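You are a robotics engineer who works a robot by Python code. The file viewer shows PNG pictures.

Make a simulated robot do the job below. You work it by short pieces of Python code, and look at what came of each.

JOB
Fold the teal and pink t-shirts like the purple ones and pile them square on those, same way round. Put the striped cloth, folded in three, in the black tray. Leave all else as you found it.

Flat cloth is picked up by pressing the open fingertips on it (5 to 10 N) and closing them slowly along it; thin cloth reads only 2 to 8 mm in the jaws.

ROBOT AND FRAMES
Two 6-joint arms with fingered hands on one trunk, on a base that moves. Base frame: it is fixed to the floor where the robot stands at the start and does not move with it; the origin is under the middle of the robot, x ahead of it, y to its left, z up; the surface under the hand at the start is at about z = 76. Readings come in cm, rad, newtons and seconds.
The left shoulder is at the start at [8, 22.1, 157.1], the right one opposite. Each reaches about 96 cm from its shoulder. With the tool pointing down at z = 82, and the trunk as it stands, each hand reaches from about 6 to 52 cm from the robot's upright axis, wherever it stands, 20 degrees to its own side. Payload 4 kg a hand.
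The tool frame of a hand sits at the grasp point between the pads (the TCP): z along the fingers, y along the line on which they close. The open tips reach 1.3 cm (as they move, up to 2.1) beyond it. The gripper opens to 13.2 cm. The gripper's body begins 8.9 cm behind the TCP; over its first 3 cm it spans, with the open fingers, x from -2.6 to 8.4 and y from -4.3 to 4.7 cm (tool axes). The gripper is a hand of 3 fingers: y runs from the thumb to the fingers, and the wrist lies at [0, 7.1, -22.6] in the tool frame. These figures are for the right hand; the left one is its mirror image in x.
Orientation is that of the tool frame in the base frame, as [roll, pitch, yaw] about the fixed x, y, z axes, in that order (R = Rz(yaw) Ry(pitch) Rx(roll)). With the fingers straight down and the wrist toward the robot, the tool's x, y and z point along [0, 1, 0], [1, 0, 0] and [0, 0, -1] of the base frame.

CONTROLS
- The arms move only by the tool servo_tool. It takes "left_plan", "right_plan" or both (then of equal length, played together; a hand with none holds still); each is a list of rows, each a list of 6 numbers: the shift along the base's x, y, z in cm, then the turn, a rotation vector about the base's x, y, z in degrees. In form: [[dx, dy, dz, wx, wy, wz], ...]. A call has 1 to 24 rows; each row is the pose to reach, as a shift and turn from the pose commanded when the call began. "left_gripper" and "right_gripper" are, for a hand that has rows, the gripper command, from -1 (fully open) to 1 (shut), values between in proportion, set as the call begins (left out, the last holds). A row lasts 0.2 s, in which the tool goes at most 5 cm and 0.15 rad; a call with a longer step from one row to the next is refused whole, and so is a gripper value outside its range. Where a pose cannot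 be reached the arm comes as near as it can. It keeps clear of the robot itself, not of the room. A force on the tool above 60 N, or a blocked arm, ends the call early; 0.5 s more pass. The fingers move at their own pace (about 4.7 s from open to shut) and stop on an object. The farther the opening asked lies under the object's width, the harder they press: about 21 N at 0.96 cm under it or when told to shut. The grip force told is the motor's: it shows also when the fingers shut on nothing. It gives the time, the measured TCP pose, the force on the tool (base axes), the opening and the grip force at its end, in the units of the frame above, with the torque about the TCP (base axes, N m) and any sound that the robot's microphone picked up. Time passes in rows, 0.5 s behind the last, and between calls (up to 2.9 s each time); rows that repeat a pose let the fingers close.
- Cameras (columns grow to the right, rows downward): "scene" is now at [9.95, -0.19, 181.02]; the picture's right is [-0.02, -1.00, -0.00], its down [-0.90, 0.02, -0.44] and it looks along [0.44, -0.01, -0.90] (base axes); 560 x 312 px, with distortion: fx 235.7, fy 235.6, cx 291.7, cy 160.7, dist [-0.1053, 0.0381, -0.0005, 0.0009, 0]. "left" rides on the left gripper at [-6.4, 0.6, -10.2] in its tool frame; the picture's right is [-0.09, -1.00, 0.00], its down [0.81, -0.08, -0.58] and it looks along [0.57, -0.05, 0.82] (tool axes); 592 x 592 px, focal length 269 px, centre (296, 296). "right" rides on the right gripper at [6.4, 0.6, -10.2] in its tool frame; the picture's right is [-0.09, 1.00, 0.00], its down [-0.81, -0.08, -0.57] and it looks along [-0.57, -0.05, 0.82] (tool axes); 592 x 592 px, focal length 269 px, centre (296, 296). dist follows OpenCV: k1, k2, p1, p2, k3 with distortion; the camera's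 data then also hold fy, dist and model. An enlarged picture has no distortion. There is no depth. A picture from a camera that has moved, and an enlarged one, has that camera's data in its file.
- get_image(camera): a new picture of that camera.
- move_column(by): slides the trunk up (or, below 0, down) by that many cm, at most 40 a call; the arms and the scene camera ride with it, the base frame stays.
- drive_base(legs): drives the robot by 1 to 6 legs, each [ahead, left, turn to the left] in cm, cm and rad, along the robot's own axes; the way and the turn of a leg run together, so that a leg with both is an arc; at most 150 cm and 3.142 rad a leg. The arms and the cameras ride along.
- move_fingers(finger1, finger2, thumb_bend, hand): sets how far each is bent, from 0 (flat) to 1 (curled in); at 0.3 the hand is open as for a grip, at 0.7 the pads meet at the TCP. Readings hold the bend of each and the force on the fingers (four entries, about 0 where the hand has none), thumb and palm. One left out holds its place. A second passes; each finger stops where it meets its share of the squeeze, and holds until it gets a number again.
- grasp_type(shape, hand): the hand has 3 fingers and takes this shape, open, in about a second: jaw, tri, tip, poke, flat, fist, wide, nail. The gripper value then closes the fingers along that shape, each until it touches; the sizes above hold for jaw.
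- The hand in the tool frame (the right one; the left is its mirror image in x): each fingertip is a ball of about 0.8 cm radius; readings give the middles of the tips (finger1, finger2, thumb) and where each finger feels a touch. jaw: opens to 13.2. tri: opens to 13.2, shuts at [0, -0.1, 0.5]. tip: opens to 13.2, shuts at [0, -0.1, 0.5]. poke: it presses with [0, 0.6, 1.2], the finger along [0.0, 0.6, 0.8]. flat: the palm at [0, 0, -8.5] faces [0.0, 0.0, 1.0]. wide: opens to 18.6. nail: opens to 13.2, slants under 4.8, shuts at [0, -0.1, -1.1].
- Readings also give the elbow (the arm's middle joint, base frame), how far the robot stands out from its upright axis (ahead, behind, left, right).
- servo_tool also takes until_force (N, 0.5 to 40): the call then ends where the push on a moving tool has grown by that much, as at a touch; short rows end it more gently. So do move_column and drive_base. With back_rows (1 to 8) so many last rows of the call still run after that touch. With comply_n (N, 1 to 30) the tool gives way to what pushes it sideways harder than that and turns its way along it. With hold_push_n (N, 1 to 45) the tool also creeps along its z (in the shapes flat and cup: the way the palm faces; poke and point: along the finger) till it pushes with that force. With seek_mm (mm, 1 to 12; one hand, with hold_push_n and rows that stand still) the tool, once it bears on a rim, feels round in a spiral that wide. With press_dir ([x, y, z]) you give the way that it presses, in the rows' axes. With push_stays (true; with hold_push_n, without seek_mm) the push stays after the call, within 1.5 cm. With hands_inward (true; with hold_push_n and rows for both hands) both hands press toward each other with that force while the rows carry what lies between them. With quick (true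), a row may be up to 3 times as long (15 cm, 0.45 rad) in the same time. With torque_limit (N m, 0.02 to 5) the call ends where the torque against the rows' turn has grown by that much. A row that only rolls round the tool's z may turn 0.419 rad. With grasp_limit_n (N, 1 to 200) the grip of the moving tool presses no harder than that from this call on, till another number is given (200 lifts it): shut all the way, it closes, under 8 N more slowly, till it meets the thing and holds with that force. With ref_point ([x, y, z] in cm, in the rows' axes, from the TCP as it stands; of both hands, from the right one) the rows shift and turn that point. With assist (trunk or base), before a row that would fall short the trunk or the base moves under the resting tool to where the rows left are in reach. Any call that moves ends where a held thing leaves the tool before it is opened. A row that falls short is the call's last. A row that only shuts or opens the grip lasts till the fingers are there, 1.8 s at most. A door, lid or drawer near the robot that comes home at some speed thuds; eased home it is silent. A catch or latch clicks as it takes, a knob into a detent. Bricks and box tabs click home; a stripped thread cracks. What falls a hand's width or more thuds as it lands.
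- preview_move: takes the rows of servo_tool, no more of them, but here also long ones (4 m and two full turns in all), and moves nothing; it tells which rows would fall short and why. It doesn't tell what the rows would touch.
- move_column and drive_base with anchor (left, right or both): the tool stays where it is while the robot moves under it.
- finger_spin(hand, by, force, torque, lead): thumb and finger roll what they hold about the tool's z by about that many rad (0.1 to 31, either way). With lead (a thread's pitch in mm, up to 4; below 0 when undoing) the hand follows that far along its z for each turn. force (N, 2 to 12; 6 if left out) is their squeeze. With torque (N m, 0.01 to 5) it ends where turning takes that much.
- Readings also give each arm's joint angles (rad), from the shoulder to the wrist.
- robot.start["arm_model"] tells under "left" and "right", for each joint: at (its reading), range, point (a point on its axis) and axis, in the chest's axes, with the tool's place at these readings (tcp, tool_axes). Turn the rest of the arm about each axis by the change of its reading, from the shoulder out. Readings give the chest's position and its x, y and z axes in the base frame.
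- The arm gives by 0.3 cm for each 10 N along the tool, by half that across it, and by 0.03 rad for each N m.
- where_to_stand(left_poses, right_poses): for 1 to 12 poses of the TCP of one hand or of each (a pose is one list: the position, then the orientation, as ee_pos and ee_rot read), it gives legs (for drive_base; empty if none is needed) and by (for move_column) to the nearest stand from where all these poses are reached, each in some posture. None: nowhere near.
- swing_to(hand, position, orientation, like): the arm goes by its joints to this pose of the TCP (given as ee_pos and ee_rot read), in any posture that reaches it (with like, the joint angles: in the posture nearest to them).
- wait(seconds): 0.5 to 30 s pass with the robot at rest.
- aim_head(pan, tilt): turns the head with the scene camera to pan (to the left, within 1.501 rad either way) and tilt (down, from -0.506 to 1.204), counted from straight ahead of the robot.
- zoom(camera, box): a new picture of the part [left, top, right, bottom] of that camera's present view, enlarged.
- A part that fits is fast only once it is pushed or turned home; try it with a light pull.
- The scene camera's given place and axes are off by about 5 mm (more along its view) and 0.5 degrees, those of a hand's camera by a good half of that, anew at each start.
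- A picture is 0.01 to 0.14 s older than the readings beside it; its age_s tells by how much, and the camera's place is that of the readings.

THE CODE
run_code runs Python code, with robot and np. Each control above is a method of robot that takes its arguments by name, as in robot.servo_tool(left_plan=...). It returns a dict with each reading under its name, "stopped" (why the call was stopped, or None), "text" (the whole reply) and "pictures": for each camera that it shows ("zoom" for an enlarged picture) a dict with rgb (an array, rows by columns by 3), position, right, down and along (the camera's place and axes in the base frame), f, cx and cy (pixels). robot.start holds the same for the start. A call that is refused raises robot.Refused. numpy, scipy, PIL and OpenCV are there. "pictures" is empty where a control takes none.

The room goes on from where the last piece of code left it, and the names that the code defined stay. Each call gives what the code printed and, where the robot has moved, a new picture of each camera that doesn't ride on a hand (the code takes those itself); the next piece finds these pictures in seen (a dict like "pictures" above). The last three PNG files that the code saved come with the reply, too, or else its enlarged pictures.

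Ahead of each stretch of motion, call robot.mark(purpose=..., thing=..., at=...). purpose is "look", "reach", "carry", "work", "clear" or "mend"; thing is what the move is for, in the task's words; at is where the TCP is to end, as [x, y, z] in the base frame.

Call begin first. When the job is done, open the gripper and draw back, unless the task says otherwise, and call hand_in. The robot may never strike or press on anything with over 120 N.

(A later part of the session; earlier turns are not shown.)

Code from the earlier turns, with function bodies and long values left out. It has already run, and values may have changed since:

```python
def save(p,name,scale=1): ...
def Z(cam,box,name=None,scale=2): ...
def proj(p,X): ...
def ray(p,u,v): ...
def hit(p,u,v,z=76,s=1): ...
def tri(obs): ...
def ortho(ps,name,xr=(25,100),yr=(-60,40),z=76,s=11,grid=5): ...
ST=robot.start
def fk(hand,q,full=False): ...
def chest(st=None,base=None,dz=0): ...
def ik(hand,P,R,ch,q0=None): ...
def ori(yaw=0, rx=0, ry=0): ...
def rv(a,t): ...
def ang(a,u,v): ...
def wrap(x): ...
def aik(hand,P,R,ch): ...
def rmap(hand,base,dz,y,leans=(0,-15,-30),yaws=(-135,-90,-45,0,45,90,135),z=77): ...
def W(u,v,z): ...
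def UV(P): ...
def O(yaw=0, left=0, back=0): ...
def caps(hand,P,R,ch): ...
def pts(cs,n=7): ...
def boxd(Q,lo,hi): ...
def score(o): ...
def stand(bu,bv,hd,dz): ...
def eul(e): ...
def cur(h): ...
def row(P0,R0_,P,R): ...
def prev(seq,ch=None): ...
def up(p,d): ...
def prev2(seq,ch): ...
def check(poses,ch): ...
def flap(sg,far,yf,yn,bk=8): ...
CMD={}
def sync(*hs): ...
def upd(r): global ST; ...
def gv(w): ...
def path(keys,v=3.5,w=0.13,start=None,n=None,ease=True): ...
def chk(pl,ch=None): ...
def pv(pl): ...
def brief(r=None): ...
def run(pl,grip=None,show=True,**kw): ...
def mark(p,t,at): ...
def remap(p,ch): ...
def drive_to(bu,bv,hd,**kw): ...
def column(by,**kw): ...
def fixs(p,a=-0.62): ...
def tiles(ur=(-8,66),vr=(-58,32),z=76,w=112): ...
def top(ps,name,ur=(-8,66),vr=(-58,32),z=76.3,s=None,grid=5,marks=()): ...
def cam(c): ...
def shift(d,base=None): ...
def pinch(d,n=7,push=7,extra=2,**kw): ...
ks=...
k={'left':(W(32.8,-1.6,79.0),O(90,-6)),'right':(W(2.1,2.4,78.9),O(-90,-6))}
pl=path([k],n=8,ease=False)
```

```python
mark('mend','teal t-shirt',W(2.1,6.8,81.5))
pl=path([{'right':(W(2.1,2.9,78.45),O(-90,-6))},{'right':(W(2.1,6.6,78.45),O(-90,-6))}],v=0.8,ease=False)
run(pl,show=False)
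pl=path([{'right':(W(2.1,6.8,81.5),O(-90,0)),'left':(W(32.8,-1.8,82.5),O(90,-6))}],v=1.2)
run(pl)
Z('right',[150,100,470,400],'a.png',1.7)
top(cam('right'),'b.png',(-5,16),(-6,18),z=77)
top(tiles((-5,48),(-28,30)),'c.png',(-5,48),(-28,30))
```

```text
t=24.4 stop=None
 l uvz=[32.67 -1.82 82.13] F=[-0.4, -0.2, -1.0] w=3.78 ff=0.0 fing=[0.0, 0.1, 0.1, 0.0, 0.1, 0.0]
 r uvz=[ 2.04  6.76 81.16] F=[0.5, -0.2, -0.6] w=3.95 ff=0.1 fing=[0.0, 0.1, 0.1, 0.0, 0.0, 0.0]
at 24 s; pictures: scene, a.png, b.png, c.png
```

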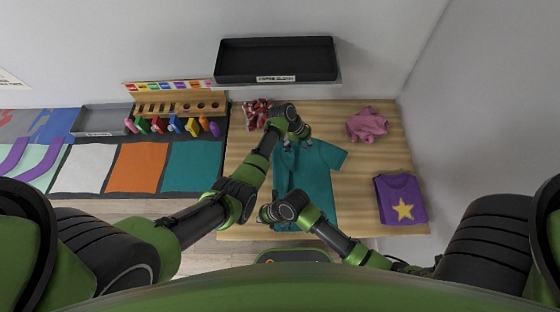

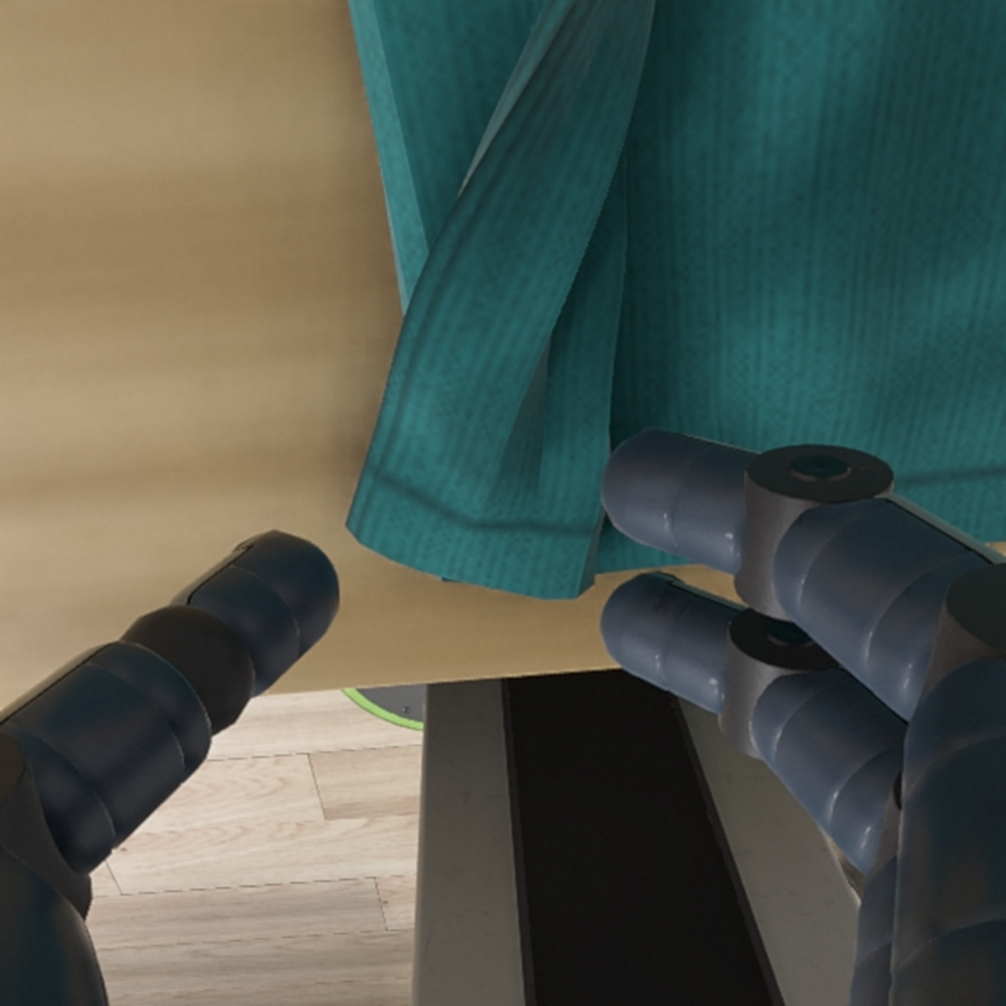

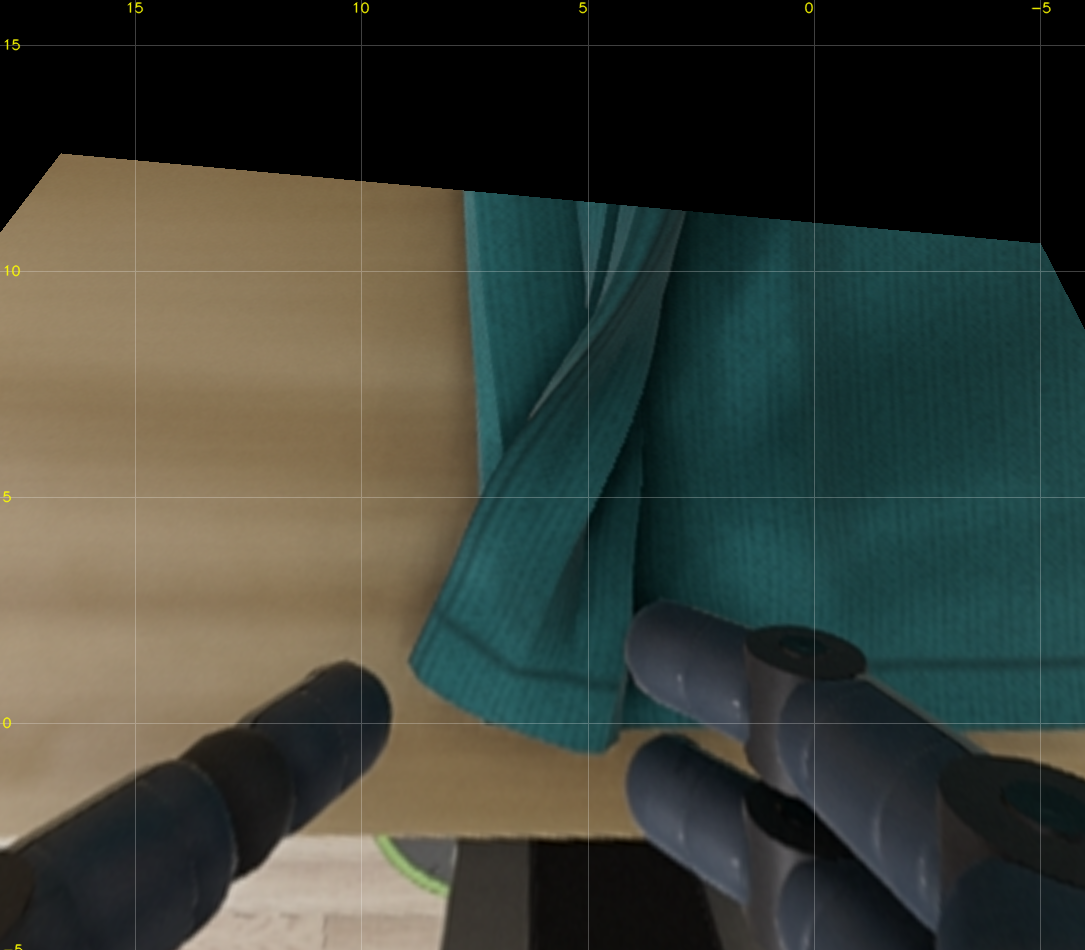

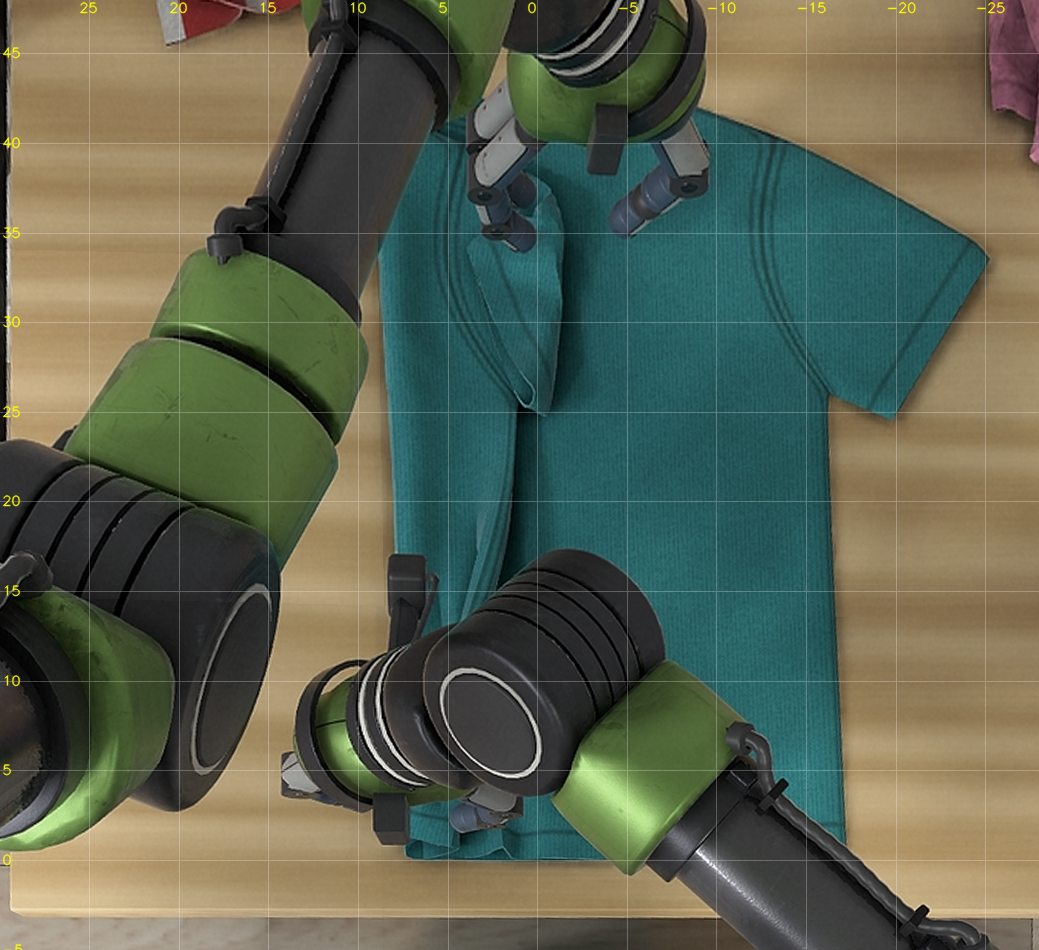

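```python
mark('reach','teal t-shirt',W(33,-23.2,77.6))
g={'right':(W(33,-23.2,78.7),O(-90)),'left':(W(2.0,-15.6,78.7),O(90))}
ks=[{'right':(W(5,-14,84),O(-90)),'left':(W(23,3,85),O(90))},{'right':(W(21,-23,84),O(-90)),'left':(W(6,-2,84),O(90))},{'right':(W(32,-23.2,81),O(-90)),'left':(W(2.0,-14.5,81),O(90))},g]
pl=path(ks,v=4.2); print(chk(pl),pv(pl))
```

```text
(15, {'rj': (0.21, 9, 5)}) every row is in reach
at 24 s; pictures: scene
```

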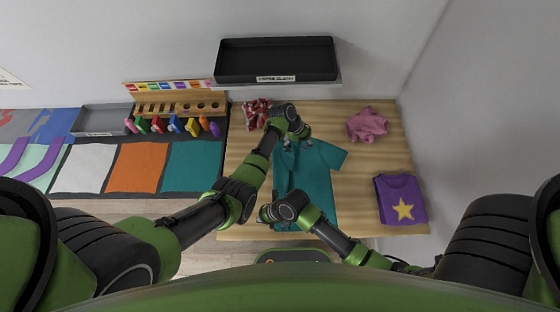

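```python
run(pl,grip={'left':2.3,'right':2.3})
def tips(h):
    P,R=cur(h); return [UV(P+R@np.array(t)) for t in ST[h+'_fingertips']]
print(tips('left'),tips('right'))
top(cam('left'),'a.png',(-5,12),(-24,-4),z=76.6,marks=tips('left'),grid=2,s=40)
top(cam('right'),'b.png',(22,42),(-32,-12),z=76.6,marks=tips('right'),grid=2,s=40)
top(tiles((-5,48),(-28,30)),'c.png',(-5,48),(-28,30))
```

```text
t=28.7 stop=None
 l uvz=[  1.86 -15.67  78.4 ] F=[-0.4, 0.3, 0.0] w=2.21 ff=0.1 fing=[0.1, 0.1, 0.0, 0.1, 0.0, 0.0]
 r uvz=[ 32.94 -23.27  78.36] F=[0.1, 0.2, 0.2] w=2.33 ff=0.0 fing=[0.1, 0.0, 0.0, 0.0, 0.0, 0.0]
[array([  3.02, -13.62,  77.82]), array([  0.67, -13.79,  77.86]), array([  1.91, -17.63,  77.93])] [array([ 34.1 , -25.25,  77.83]), array([ 31.75, -25.12,  77.82]), array([ 32.92, -21.24,  77.89])]
at 29 s; pictures: scene, a.png, b.png, c.png
```

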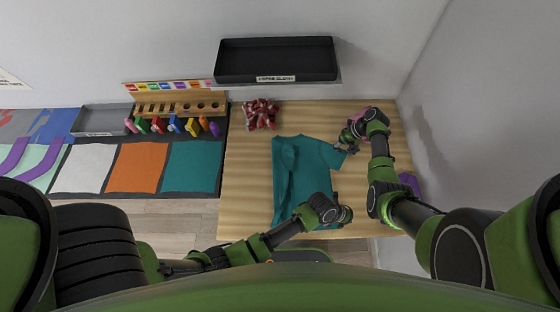

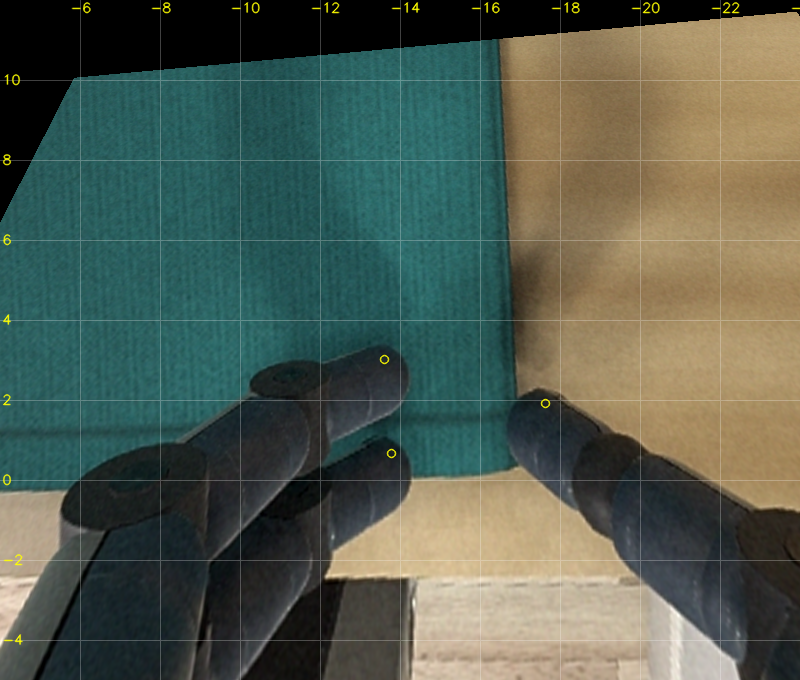

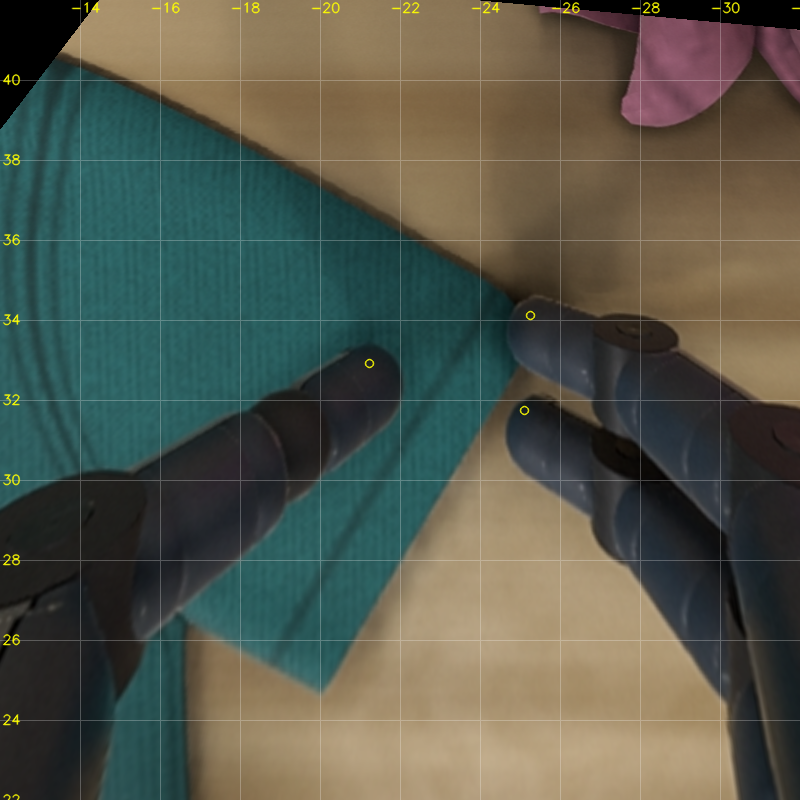

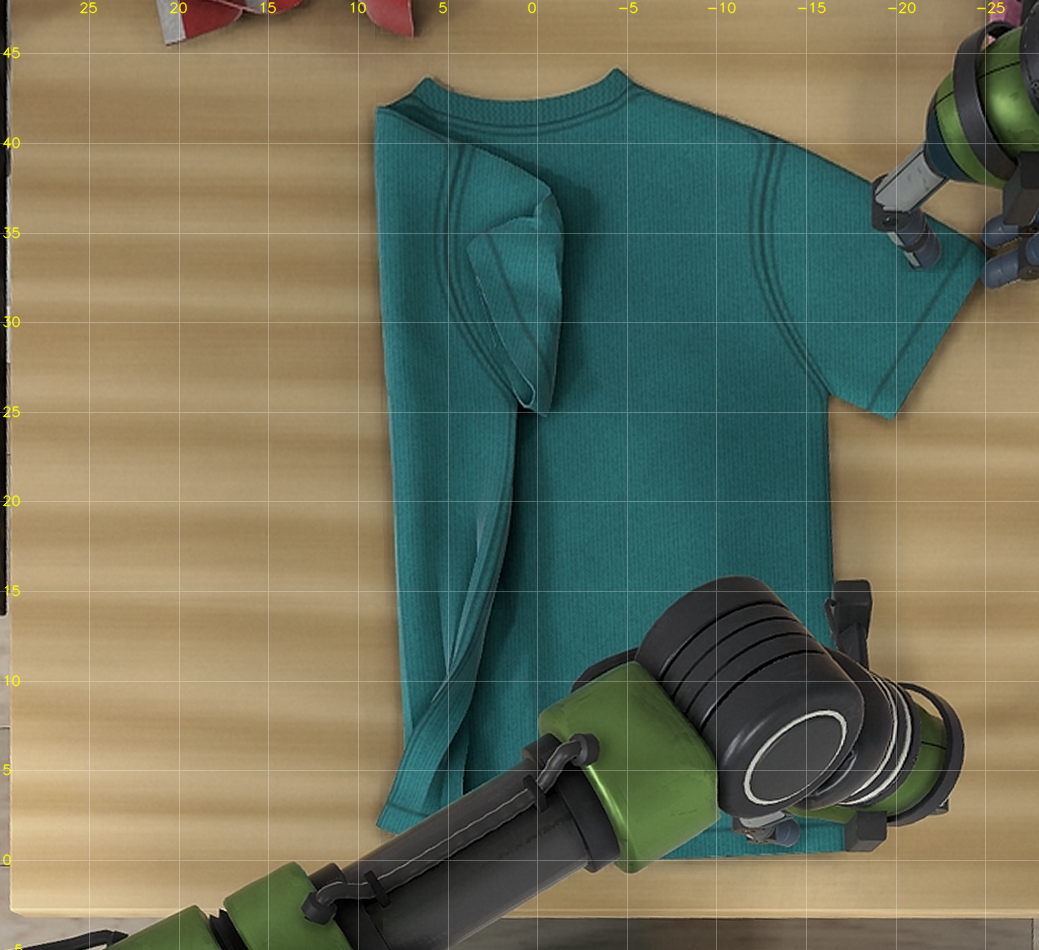

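```python
sync()
run([shift({'left':(0.15,0.3,-0.2),'right':(0,0.1,-0.2)})]*5,hold_push_n=6)
r=pinch({'left':(0,0.7,0),'right':(0,0.7,0)},n=4,push=6,extra=2)
Z('left',[190,170,400,350],'a.png',1.4);Z('right',[190,170,400,350],'b.png',1.4)
```

```text
resync left 0.58
resync right 0.61
t=30.0 stop=None
 l uvz=[  2.02 -15.36  77.62] F=[-0.6, 1.8, 7.0] w=2.25 ff=0.0 fing=[0.0, 0.1, 0.0, 0.0, 0.0, 0.0]
 r uvz=[ 33.   -23.1   77.56] F=[-1.1, 0.4, 7.2] w=2.37 ff=0.0 fing=[0.0, 0.0, 0.1, 0.0, 0.0, 0.1]
resync left 0.08
resync right 0.06
t=31.9 stop=None
 l uvz=[  2.1  -14.69  77.62] F=[-0.3, 0.3, 5.8] w=0.00 ff=21.6 fing=[0.0, 0.0, 0.0, 0.0, 0.1, 0.0]
 r uvz=[ 33.05 -22.4   77.54] F=[0.2, 0.4, 4.7] w=0.00 ff=20.6 fing=[0.1, 0.0, 0.0, 0.1, 0.0, 0.0]
at 32 s; pictures: scene, a.png, b.png
```

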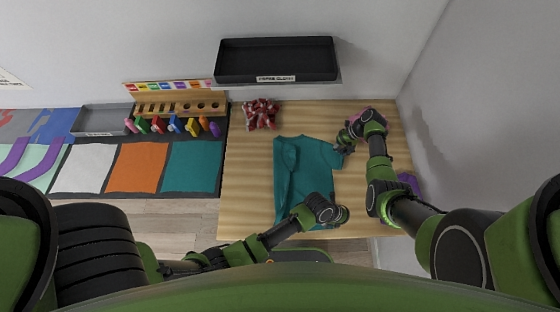

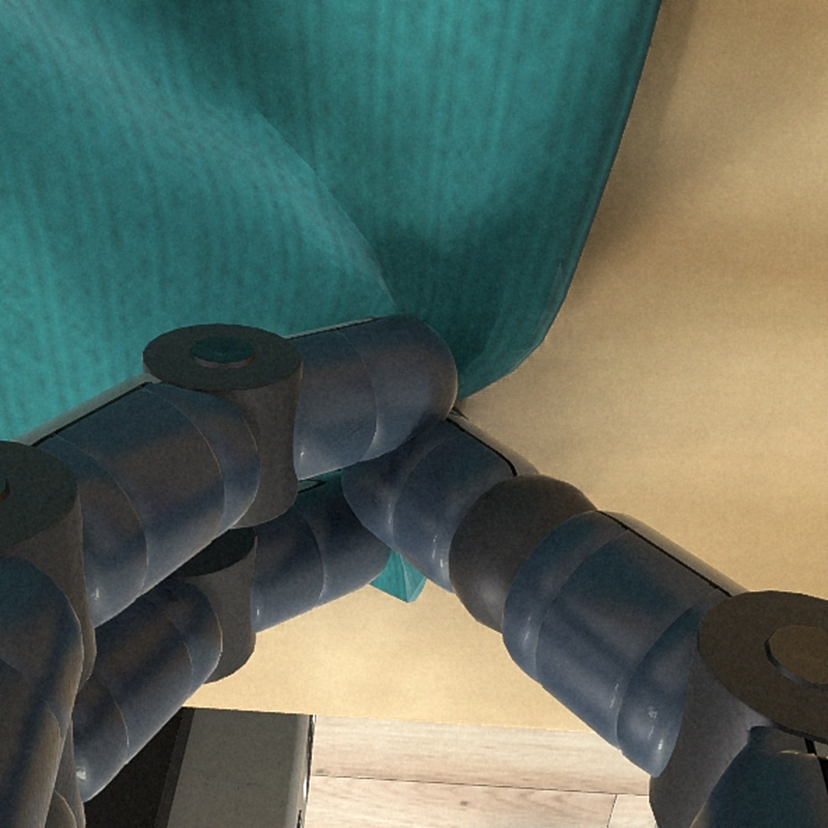

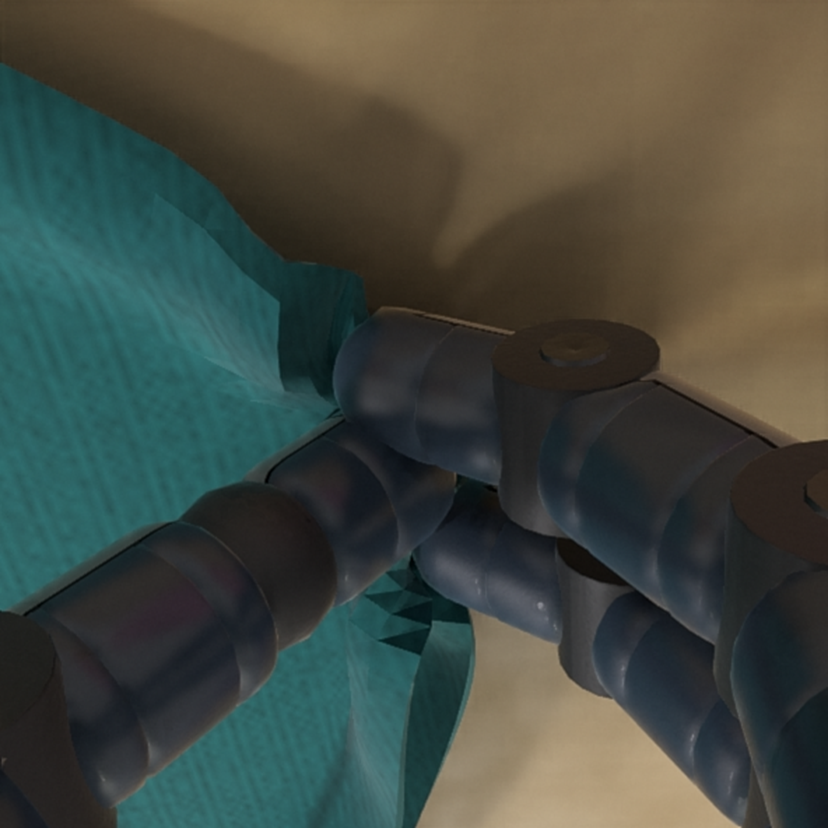

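```python
mark('work','teal t-shirt',W(33,4.0,80.3))
ks=[{'right':(W(33,a,z),O(-90,lf)),'left':(W(2.0,b,zn),O(90,ln))} for a,b,z,zn,lf,ln in [(-20.5,-14,80.5,79,2,2),(-15,-12.3,84.2,80.6,6,6)]]
pl=path(ks,v=2.0); print(chk(pl))
run(pl)
save(cam('left'),'a.png',1.3); save(cam('right'),'b.png',1.3)
```

```text
(7, {'rshelf': (4.5, 6)})
t=34.3 stop=None
 l uvz=[  1.89 -12.2   80.38] F=[-0.6, -0.7, -0.5] w=0.00 ff=21.1 fing=[0.0, 0.1, 0.1, 0.0, 0.0, 0.0]
 r uvz=[ 32.89 -15.    84.02] F=[0.1, -0.5, -0.4] w=0.00 ff=20.7 fing=[0.1, 0.0, 0.0, 0.0, 0.0, 0.1]
at 35 s; pictures: scene, a.png, b.png
```

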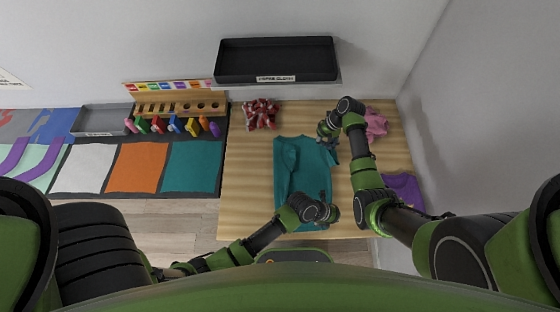

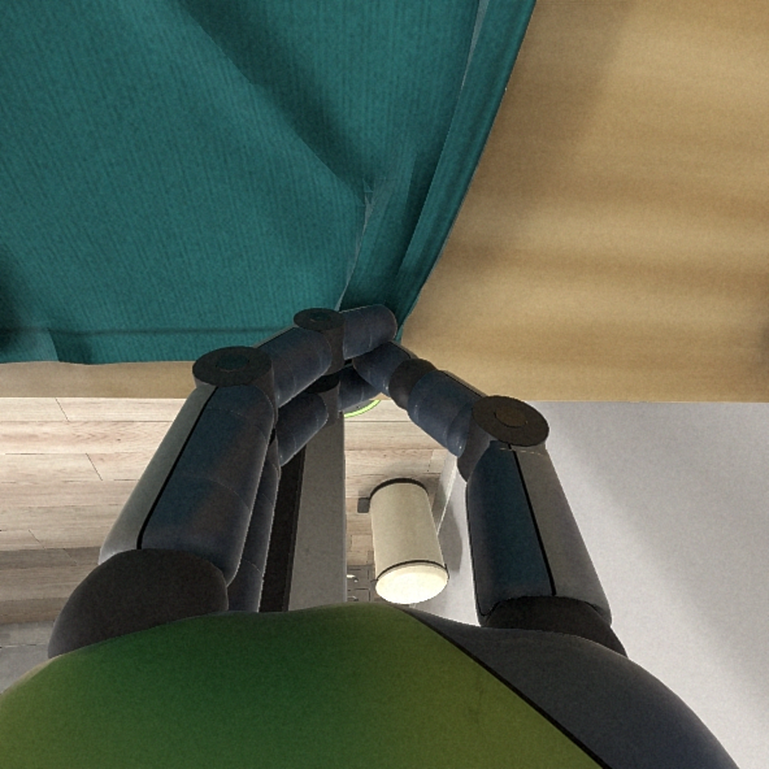

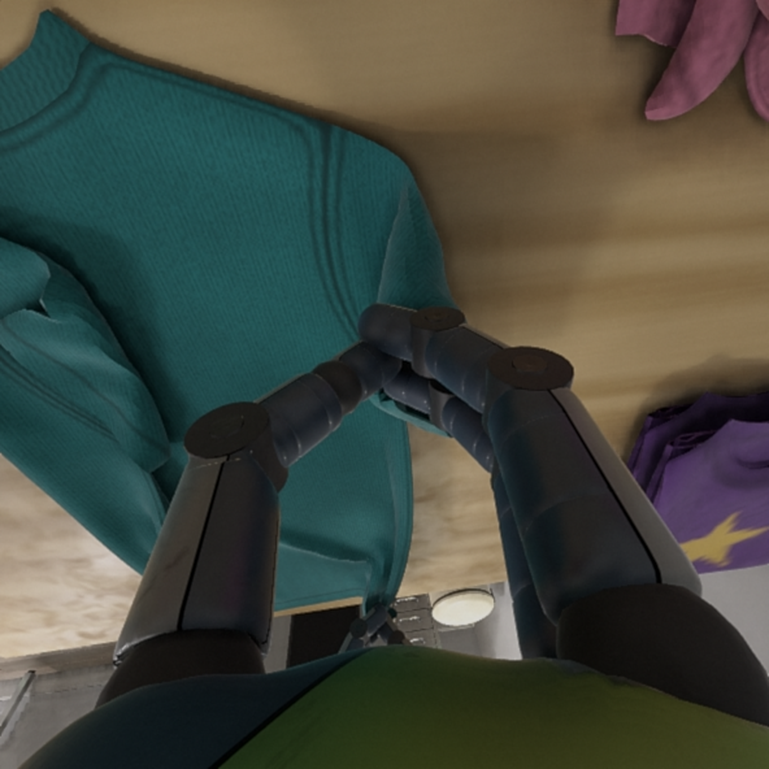

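```python
ks=[{'right':(W(33,a,z),O(-90,lf)),'left':(W(2.0,b,zn),O(90,ln))} for a,b,z,zn,lf,ln in [(-8,-9.8,86,81.2,10,10),(-0.5,-7,83.8,80.6,14,14),(3.2,-5.7,80.5,79.6,16,16)]]
pl=path(ks,v=2.4); print(chk(pl))
run(pl)
save(cam('left'),'a.png',1.3); top(cam('right'),'b.png',(10,46),(-18,18),z=76.8)
top(tiles((-5,48),(-28,30)),'c.png',(-5,48),(-28,30))
```

```text
(10, {'rshelf': (4.3, 0)})
t=37.3 stop=None
 l uvz=[ 1.92 -5.56 79.35] F=[-1.2, -0.4, 0.3] w=0.00 ff=9.5 fing=[0.0, 0.0, 0.0, 0.0, 0.0, 0.0]
 r uvz=[32.95  3.22 80.31] F=[-0.1, -0.6, 0.5] w=0.00 ff=21.0 fing=[0.1, 0.1, 0.0, 0.0, 0.1, 0.0]
at 43 s; pictures: scene, a.png, b.png, c.png
```

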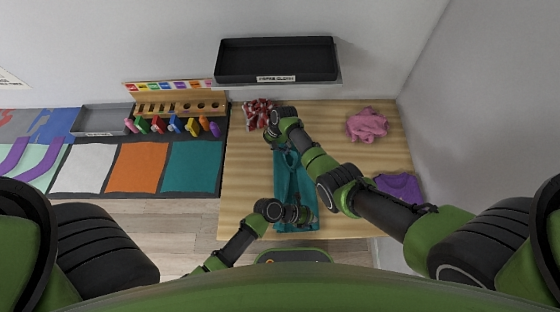

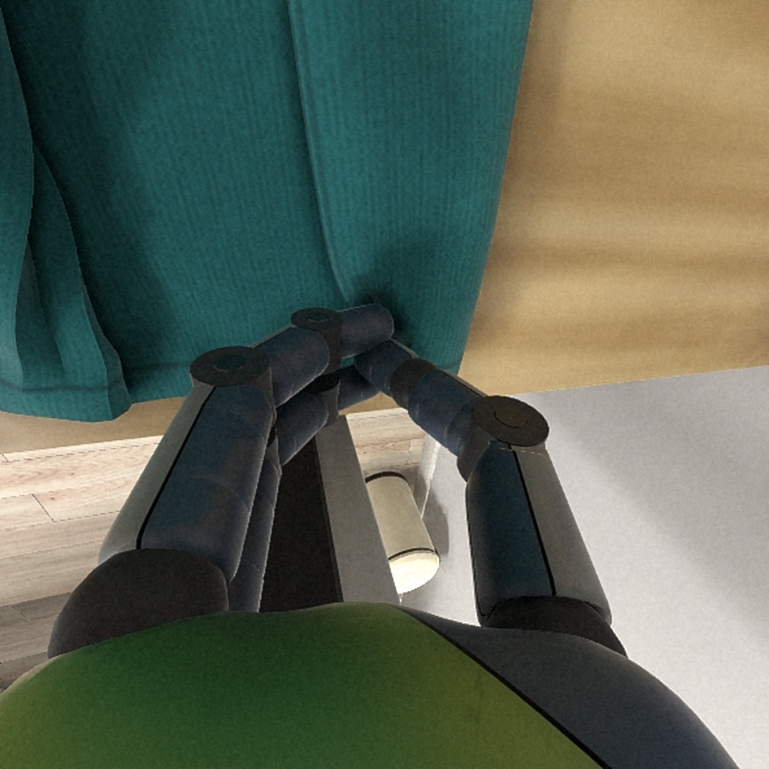

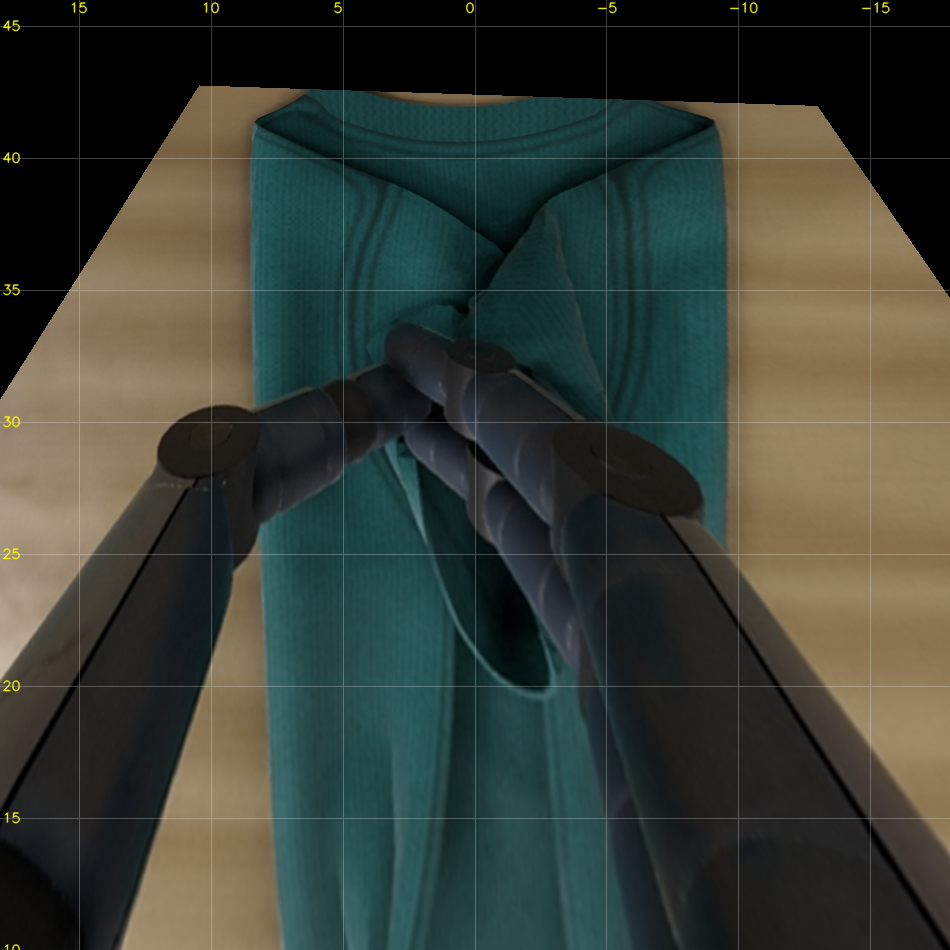

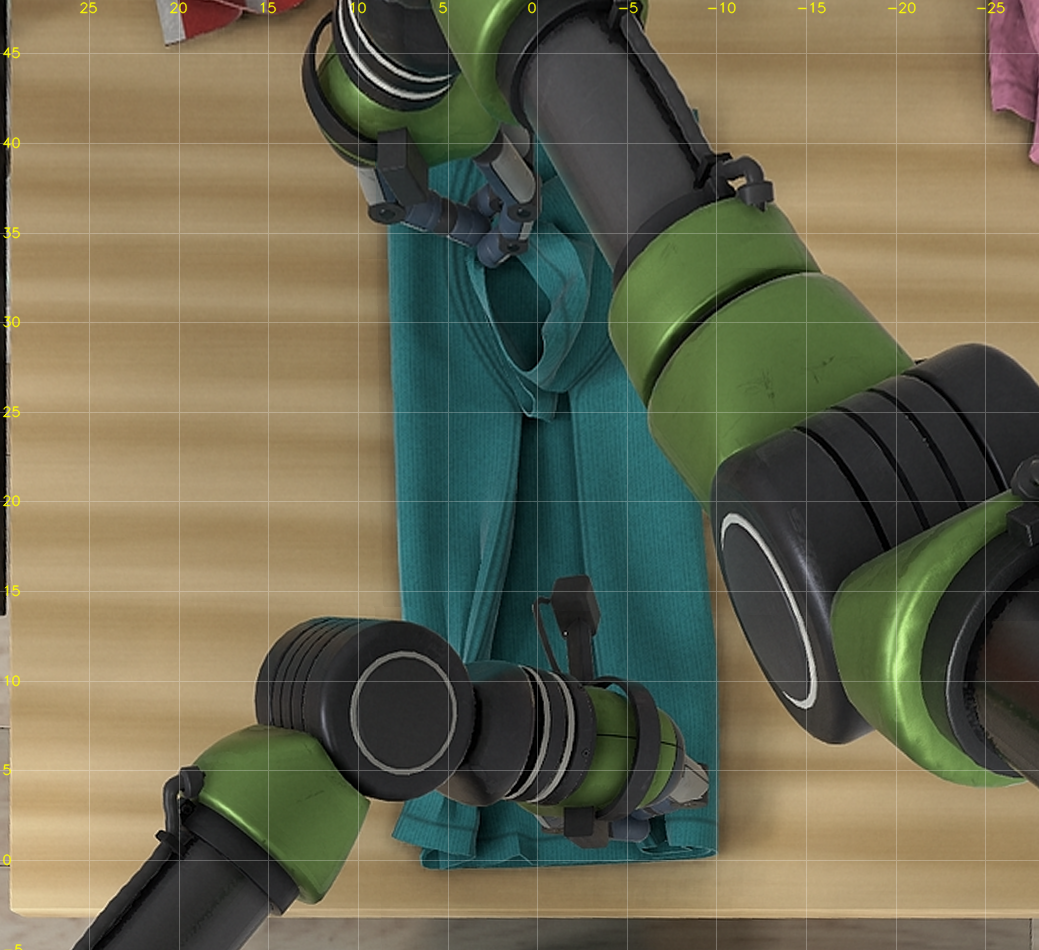

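```python
sync()
run(path([shift({'right':(0,1.6,0.1),'left':(0,0.3,0.1)})],v=0.8,ease=False),show=False)
mark('clear','teal t-shirt',W(33,6,84))
pl=path([shift({'right':(0,0.9,0.5),'left':(0,0.9,0.5)})],n=5,ease=False)
run(pl,grip={'left':2.6,'right':2.4},show=False)
mark('reach','teal t-shirt',W(2,-8.7,78))
g={'right':(W(2.0,-8.7,80.5),O(-90)),'left':(W(2.0,6.4,80.5),O(90))}
ks=[shift({'right':(0,0.8,3.5),'left':(0,0.8,3.0)}),{'right':(W(20,-6,85),O(-90,4)),'left':(W(2.0,5.5,83),O(90,2))},{'right':(W(4,-8.7,83),O(-90)),'left':(W(2.0,6.4,82),O(90))},g]
pl=path(ks,v=4); print(chk(pl)); t=pv(pl); print(t)
if 'every row' in t:
    run(pl)
    top(cam('left'),'a.png',(-5,14),(-4,16),z=77,marks=tips('left'),grid=2,s=40)
    top(cam('right'),'b.png',(-5,14),(-18,2),z=77,marks=tips('right'),grid=2,s=40)
top(tiles((-5,48),(-28,30),w=140),'c.png',(-5,48),(-28,30))
```

```text
(12, {'rshelf': (4.4, 0)})
every row is in reach
t=52.9 stop=None
 l uvz=[ 1.94  6.32 80.53] F=[-0.2, -0.4, -0.1] w=2.73 ff=0.0 fing=[0.0, 0.1, 0.1, 0.0, 0.1, 0.0]
 r uvz=[ 2.01 -8.75 80.44] F=[0.7, -0.2, 0.2] w=2.35 ff=0.1 fing=[0.0, 0.0, 0.0, 0.1, 0.1, 0.0]
at 53 s; pictures: scene, a.png, b.png, c.png
```

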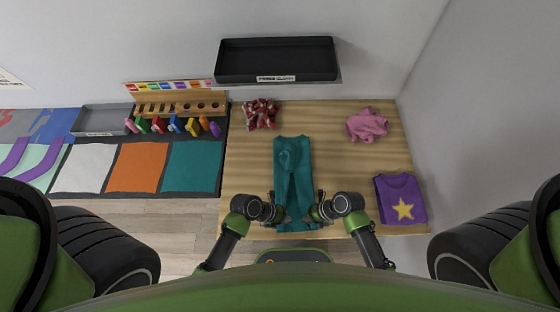

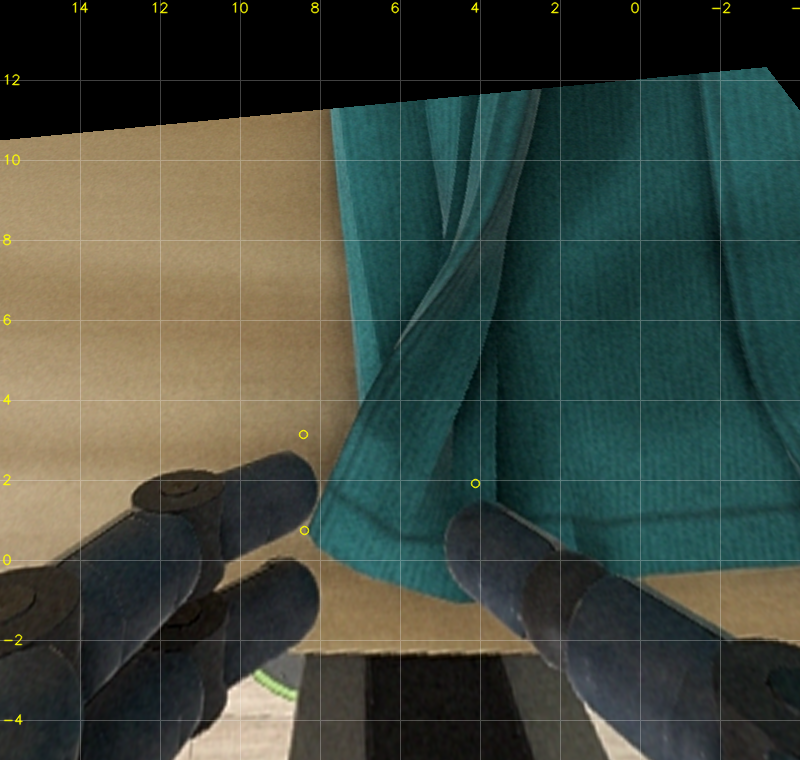

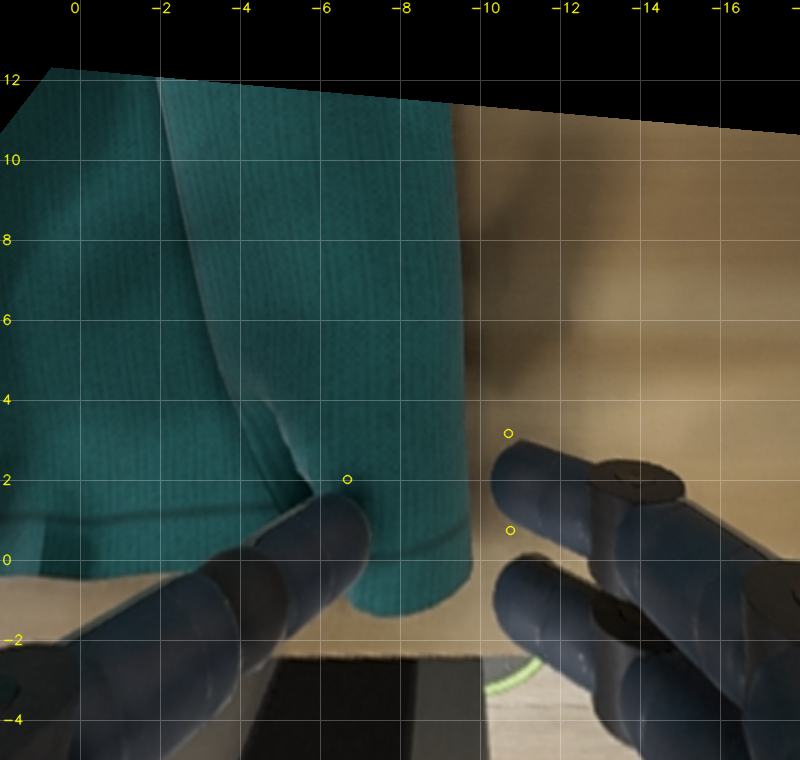

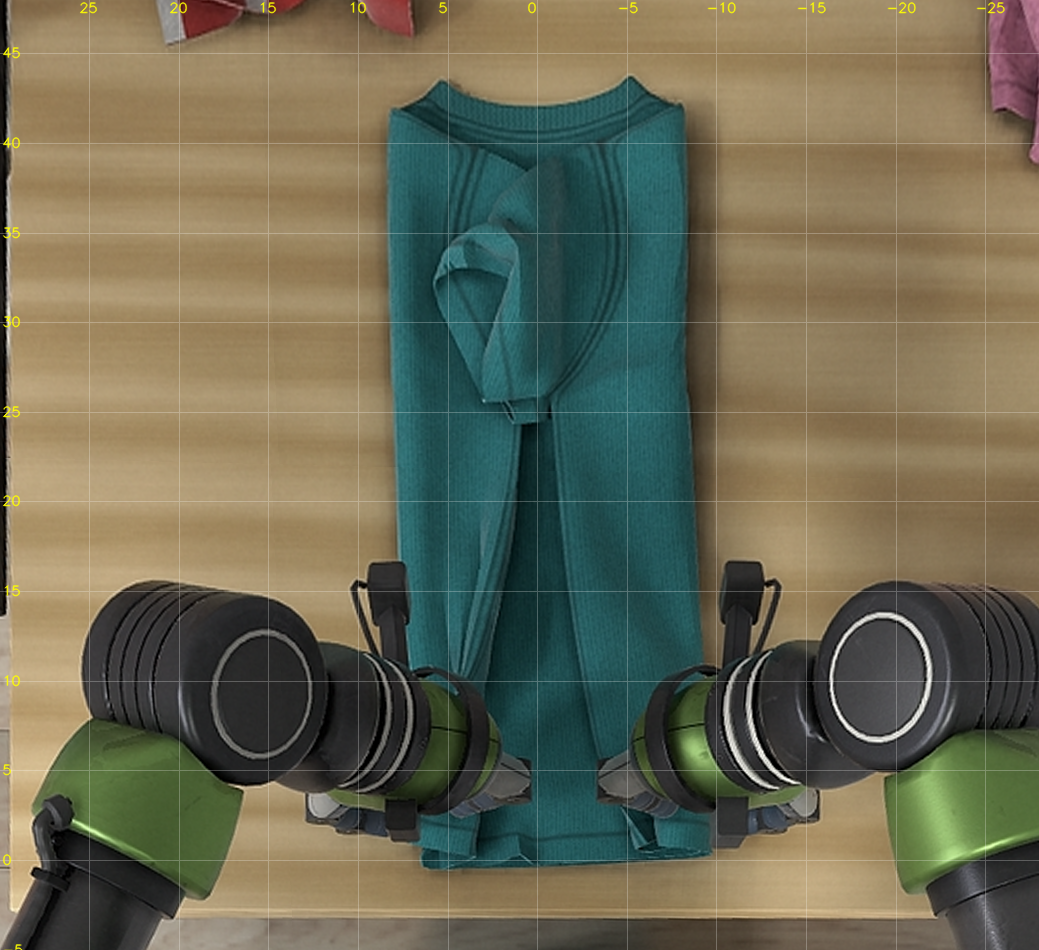

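```python
sync()
g={'right':(W(1.8,-8.3,78.7),O(-90)),'left':(W(1.8,6.2,79.0),O(90))}
run(path([g],v=1.0),show=False)
run([dict(CMD)]*6,hold_push_n=6)
r=pinch({'left':(0,-0.5,0),'right':(0,0.5,0)},n=4,push=6,extra=2)
Z('left',[170,150,420,370],'a.png',1.4);Z('right',[170,150,420,370],'b.png',1.4)
```

```text
resync left 1.09
resync right 0.8
t=55.9 stop=None
 l uvz=[ 1.79  6.21 77.91] F=[-1.2, 0.4, 3.2] w=2.60 ff=0.2 fing=[0.0, 0.1, 0.0, 0.0, 0.0, 0.0]
 r uvz=[ 1.82 -8.28 77.9 ] F=[0.7, -0.3, 3.3] w=2.48 ff=0.0 fing=[0.0, 0.0, 0.1, 0.1, 0.1, 0.0]
resync left 0.06
resync right 0.06
t=57.8 stop=None
 l uvz=[ 1.82  5.72 77.86] F=[-0.1, -0.2, 6.7] w=0.00 ff=21.1 fing=[0.0, 0.0, 0.0, 0.0, 0.1, 0.0]
 r uvz=[ 1.81 -7.82 77.86] F=[1.0, -0.4, 4.8] w=0.15 ff=21.1 fing=[0.0, 0.0, 0.0, 0.0, 0.0, 0.0]
at 58 s; pictures: scene, a.png, b.png
```

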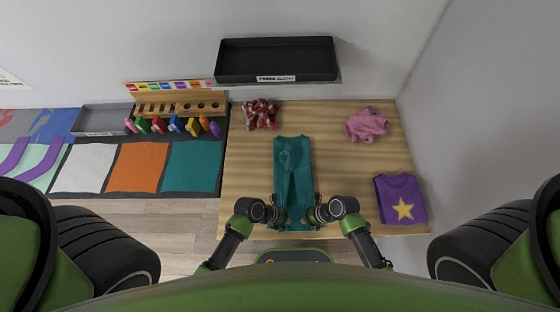

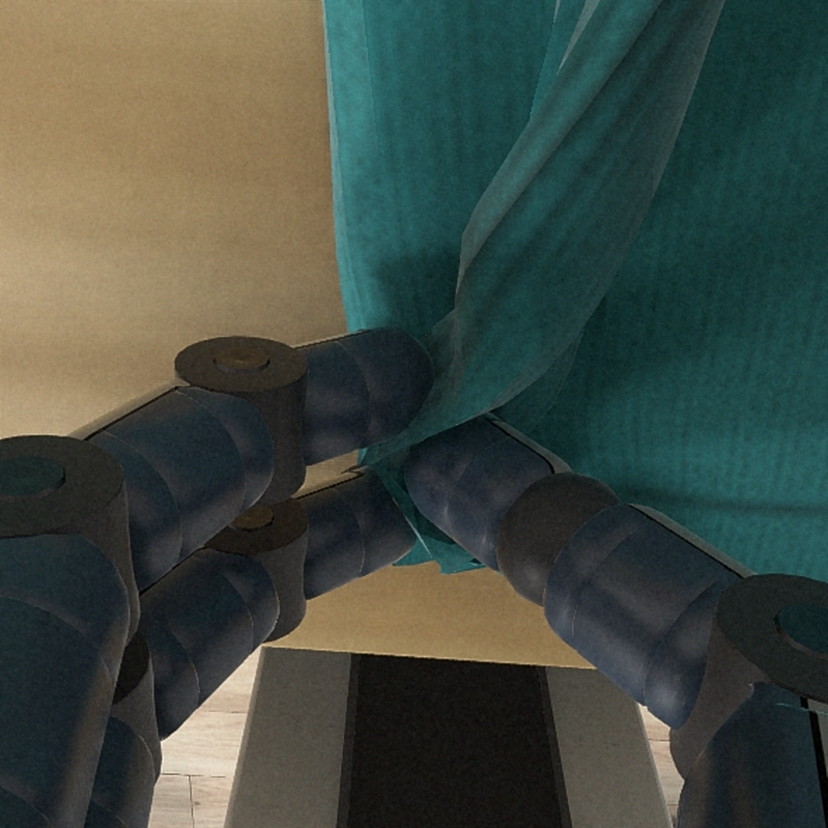

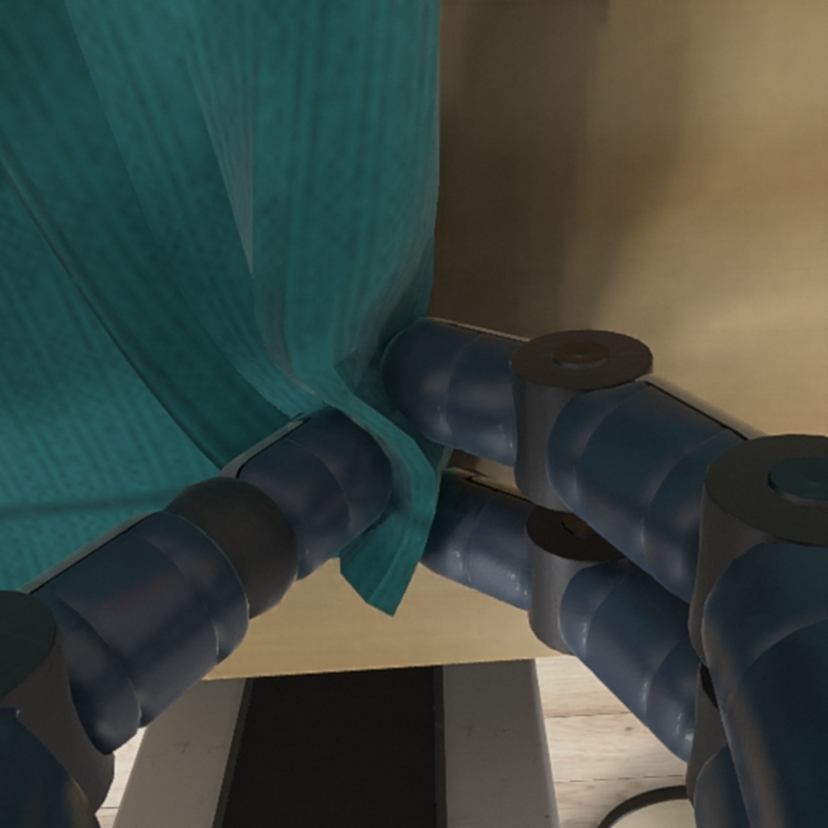

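```python
sync(); mark('work','teal t-shirt',W(30,0,80))
def two(u,z,vl,vr,bk=0,ll=0,lr=0,yl=90,yr=-90): return {'left':(W(u,vl,z),O(yl,ll,bk)),'right':(W(u,vr,z),O(yr,lr,bk))}
pl=path([two(0.5,81,6,-7.8),two(-2,87,6.6,-7.4),two(-2,91.5,7,-7.1)],v=2.2); print(chk(pl),pv(pl))
run(pl)
save(cam('left'),'a.png',1.3); save(cam('right'),'b.png',1.3)
top(tiles((-5,48),(-28,30),w=140),'c.png',(-5,48),(-28,30))
```

```text
(8, {'lj': (0.22, 7, 3), 'rj': (0.22, 7, 3)}) every row is in reach
t=61.1 stop=None
 l uvz=[-2.01  6.99 91.21] F=[0.0, 0.4, -1.2] w=0.00 ff=21.2 fing=[0.0, 0.0, 0.0, 0.0, 0.0, 0.1]
 r uvz=[-2.03 -7.1  91.35] F=[0.6, 0.0, -0.8] w=0.11 ff=21.0 fing=[0.0, 0.1, 0.0, 0.0, 0.0, 0.0]
at 61 s; pictures: scene, a.png, b.png, c.png
```

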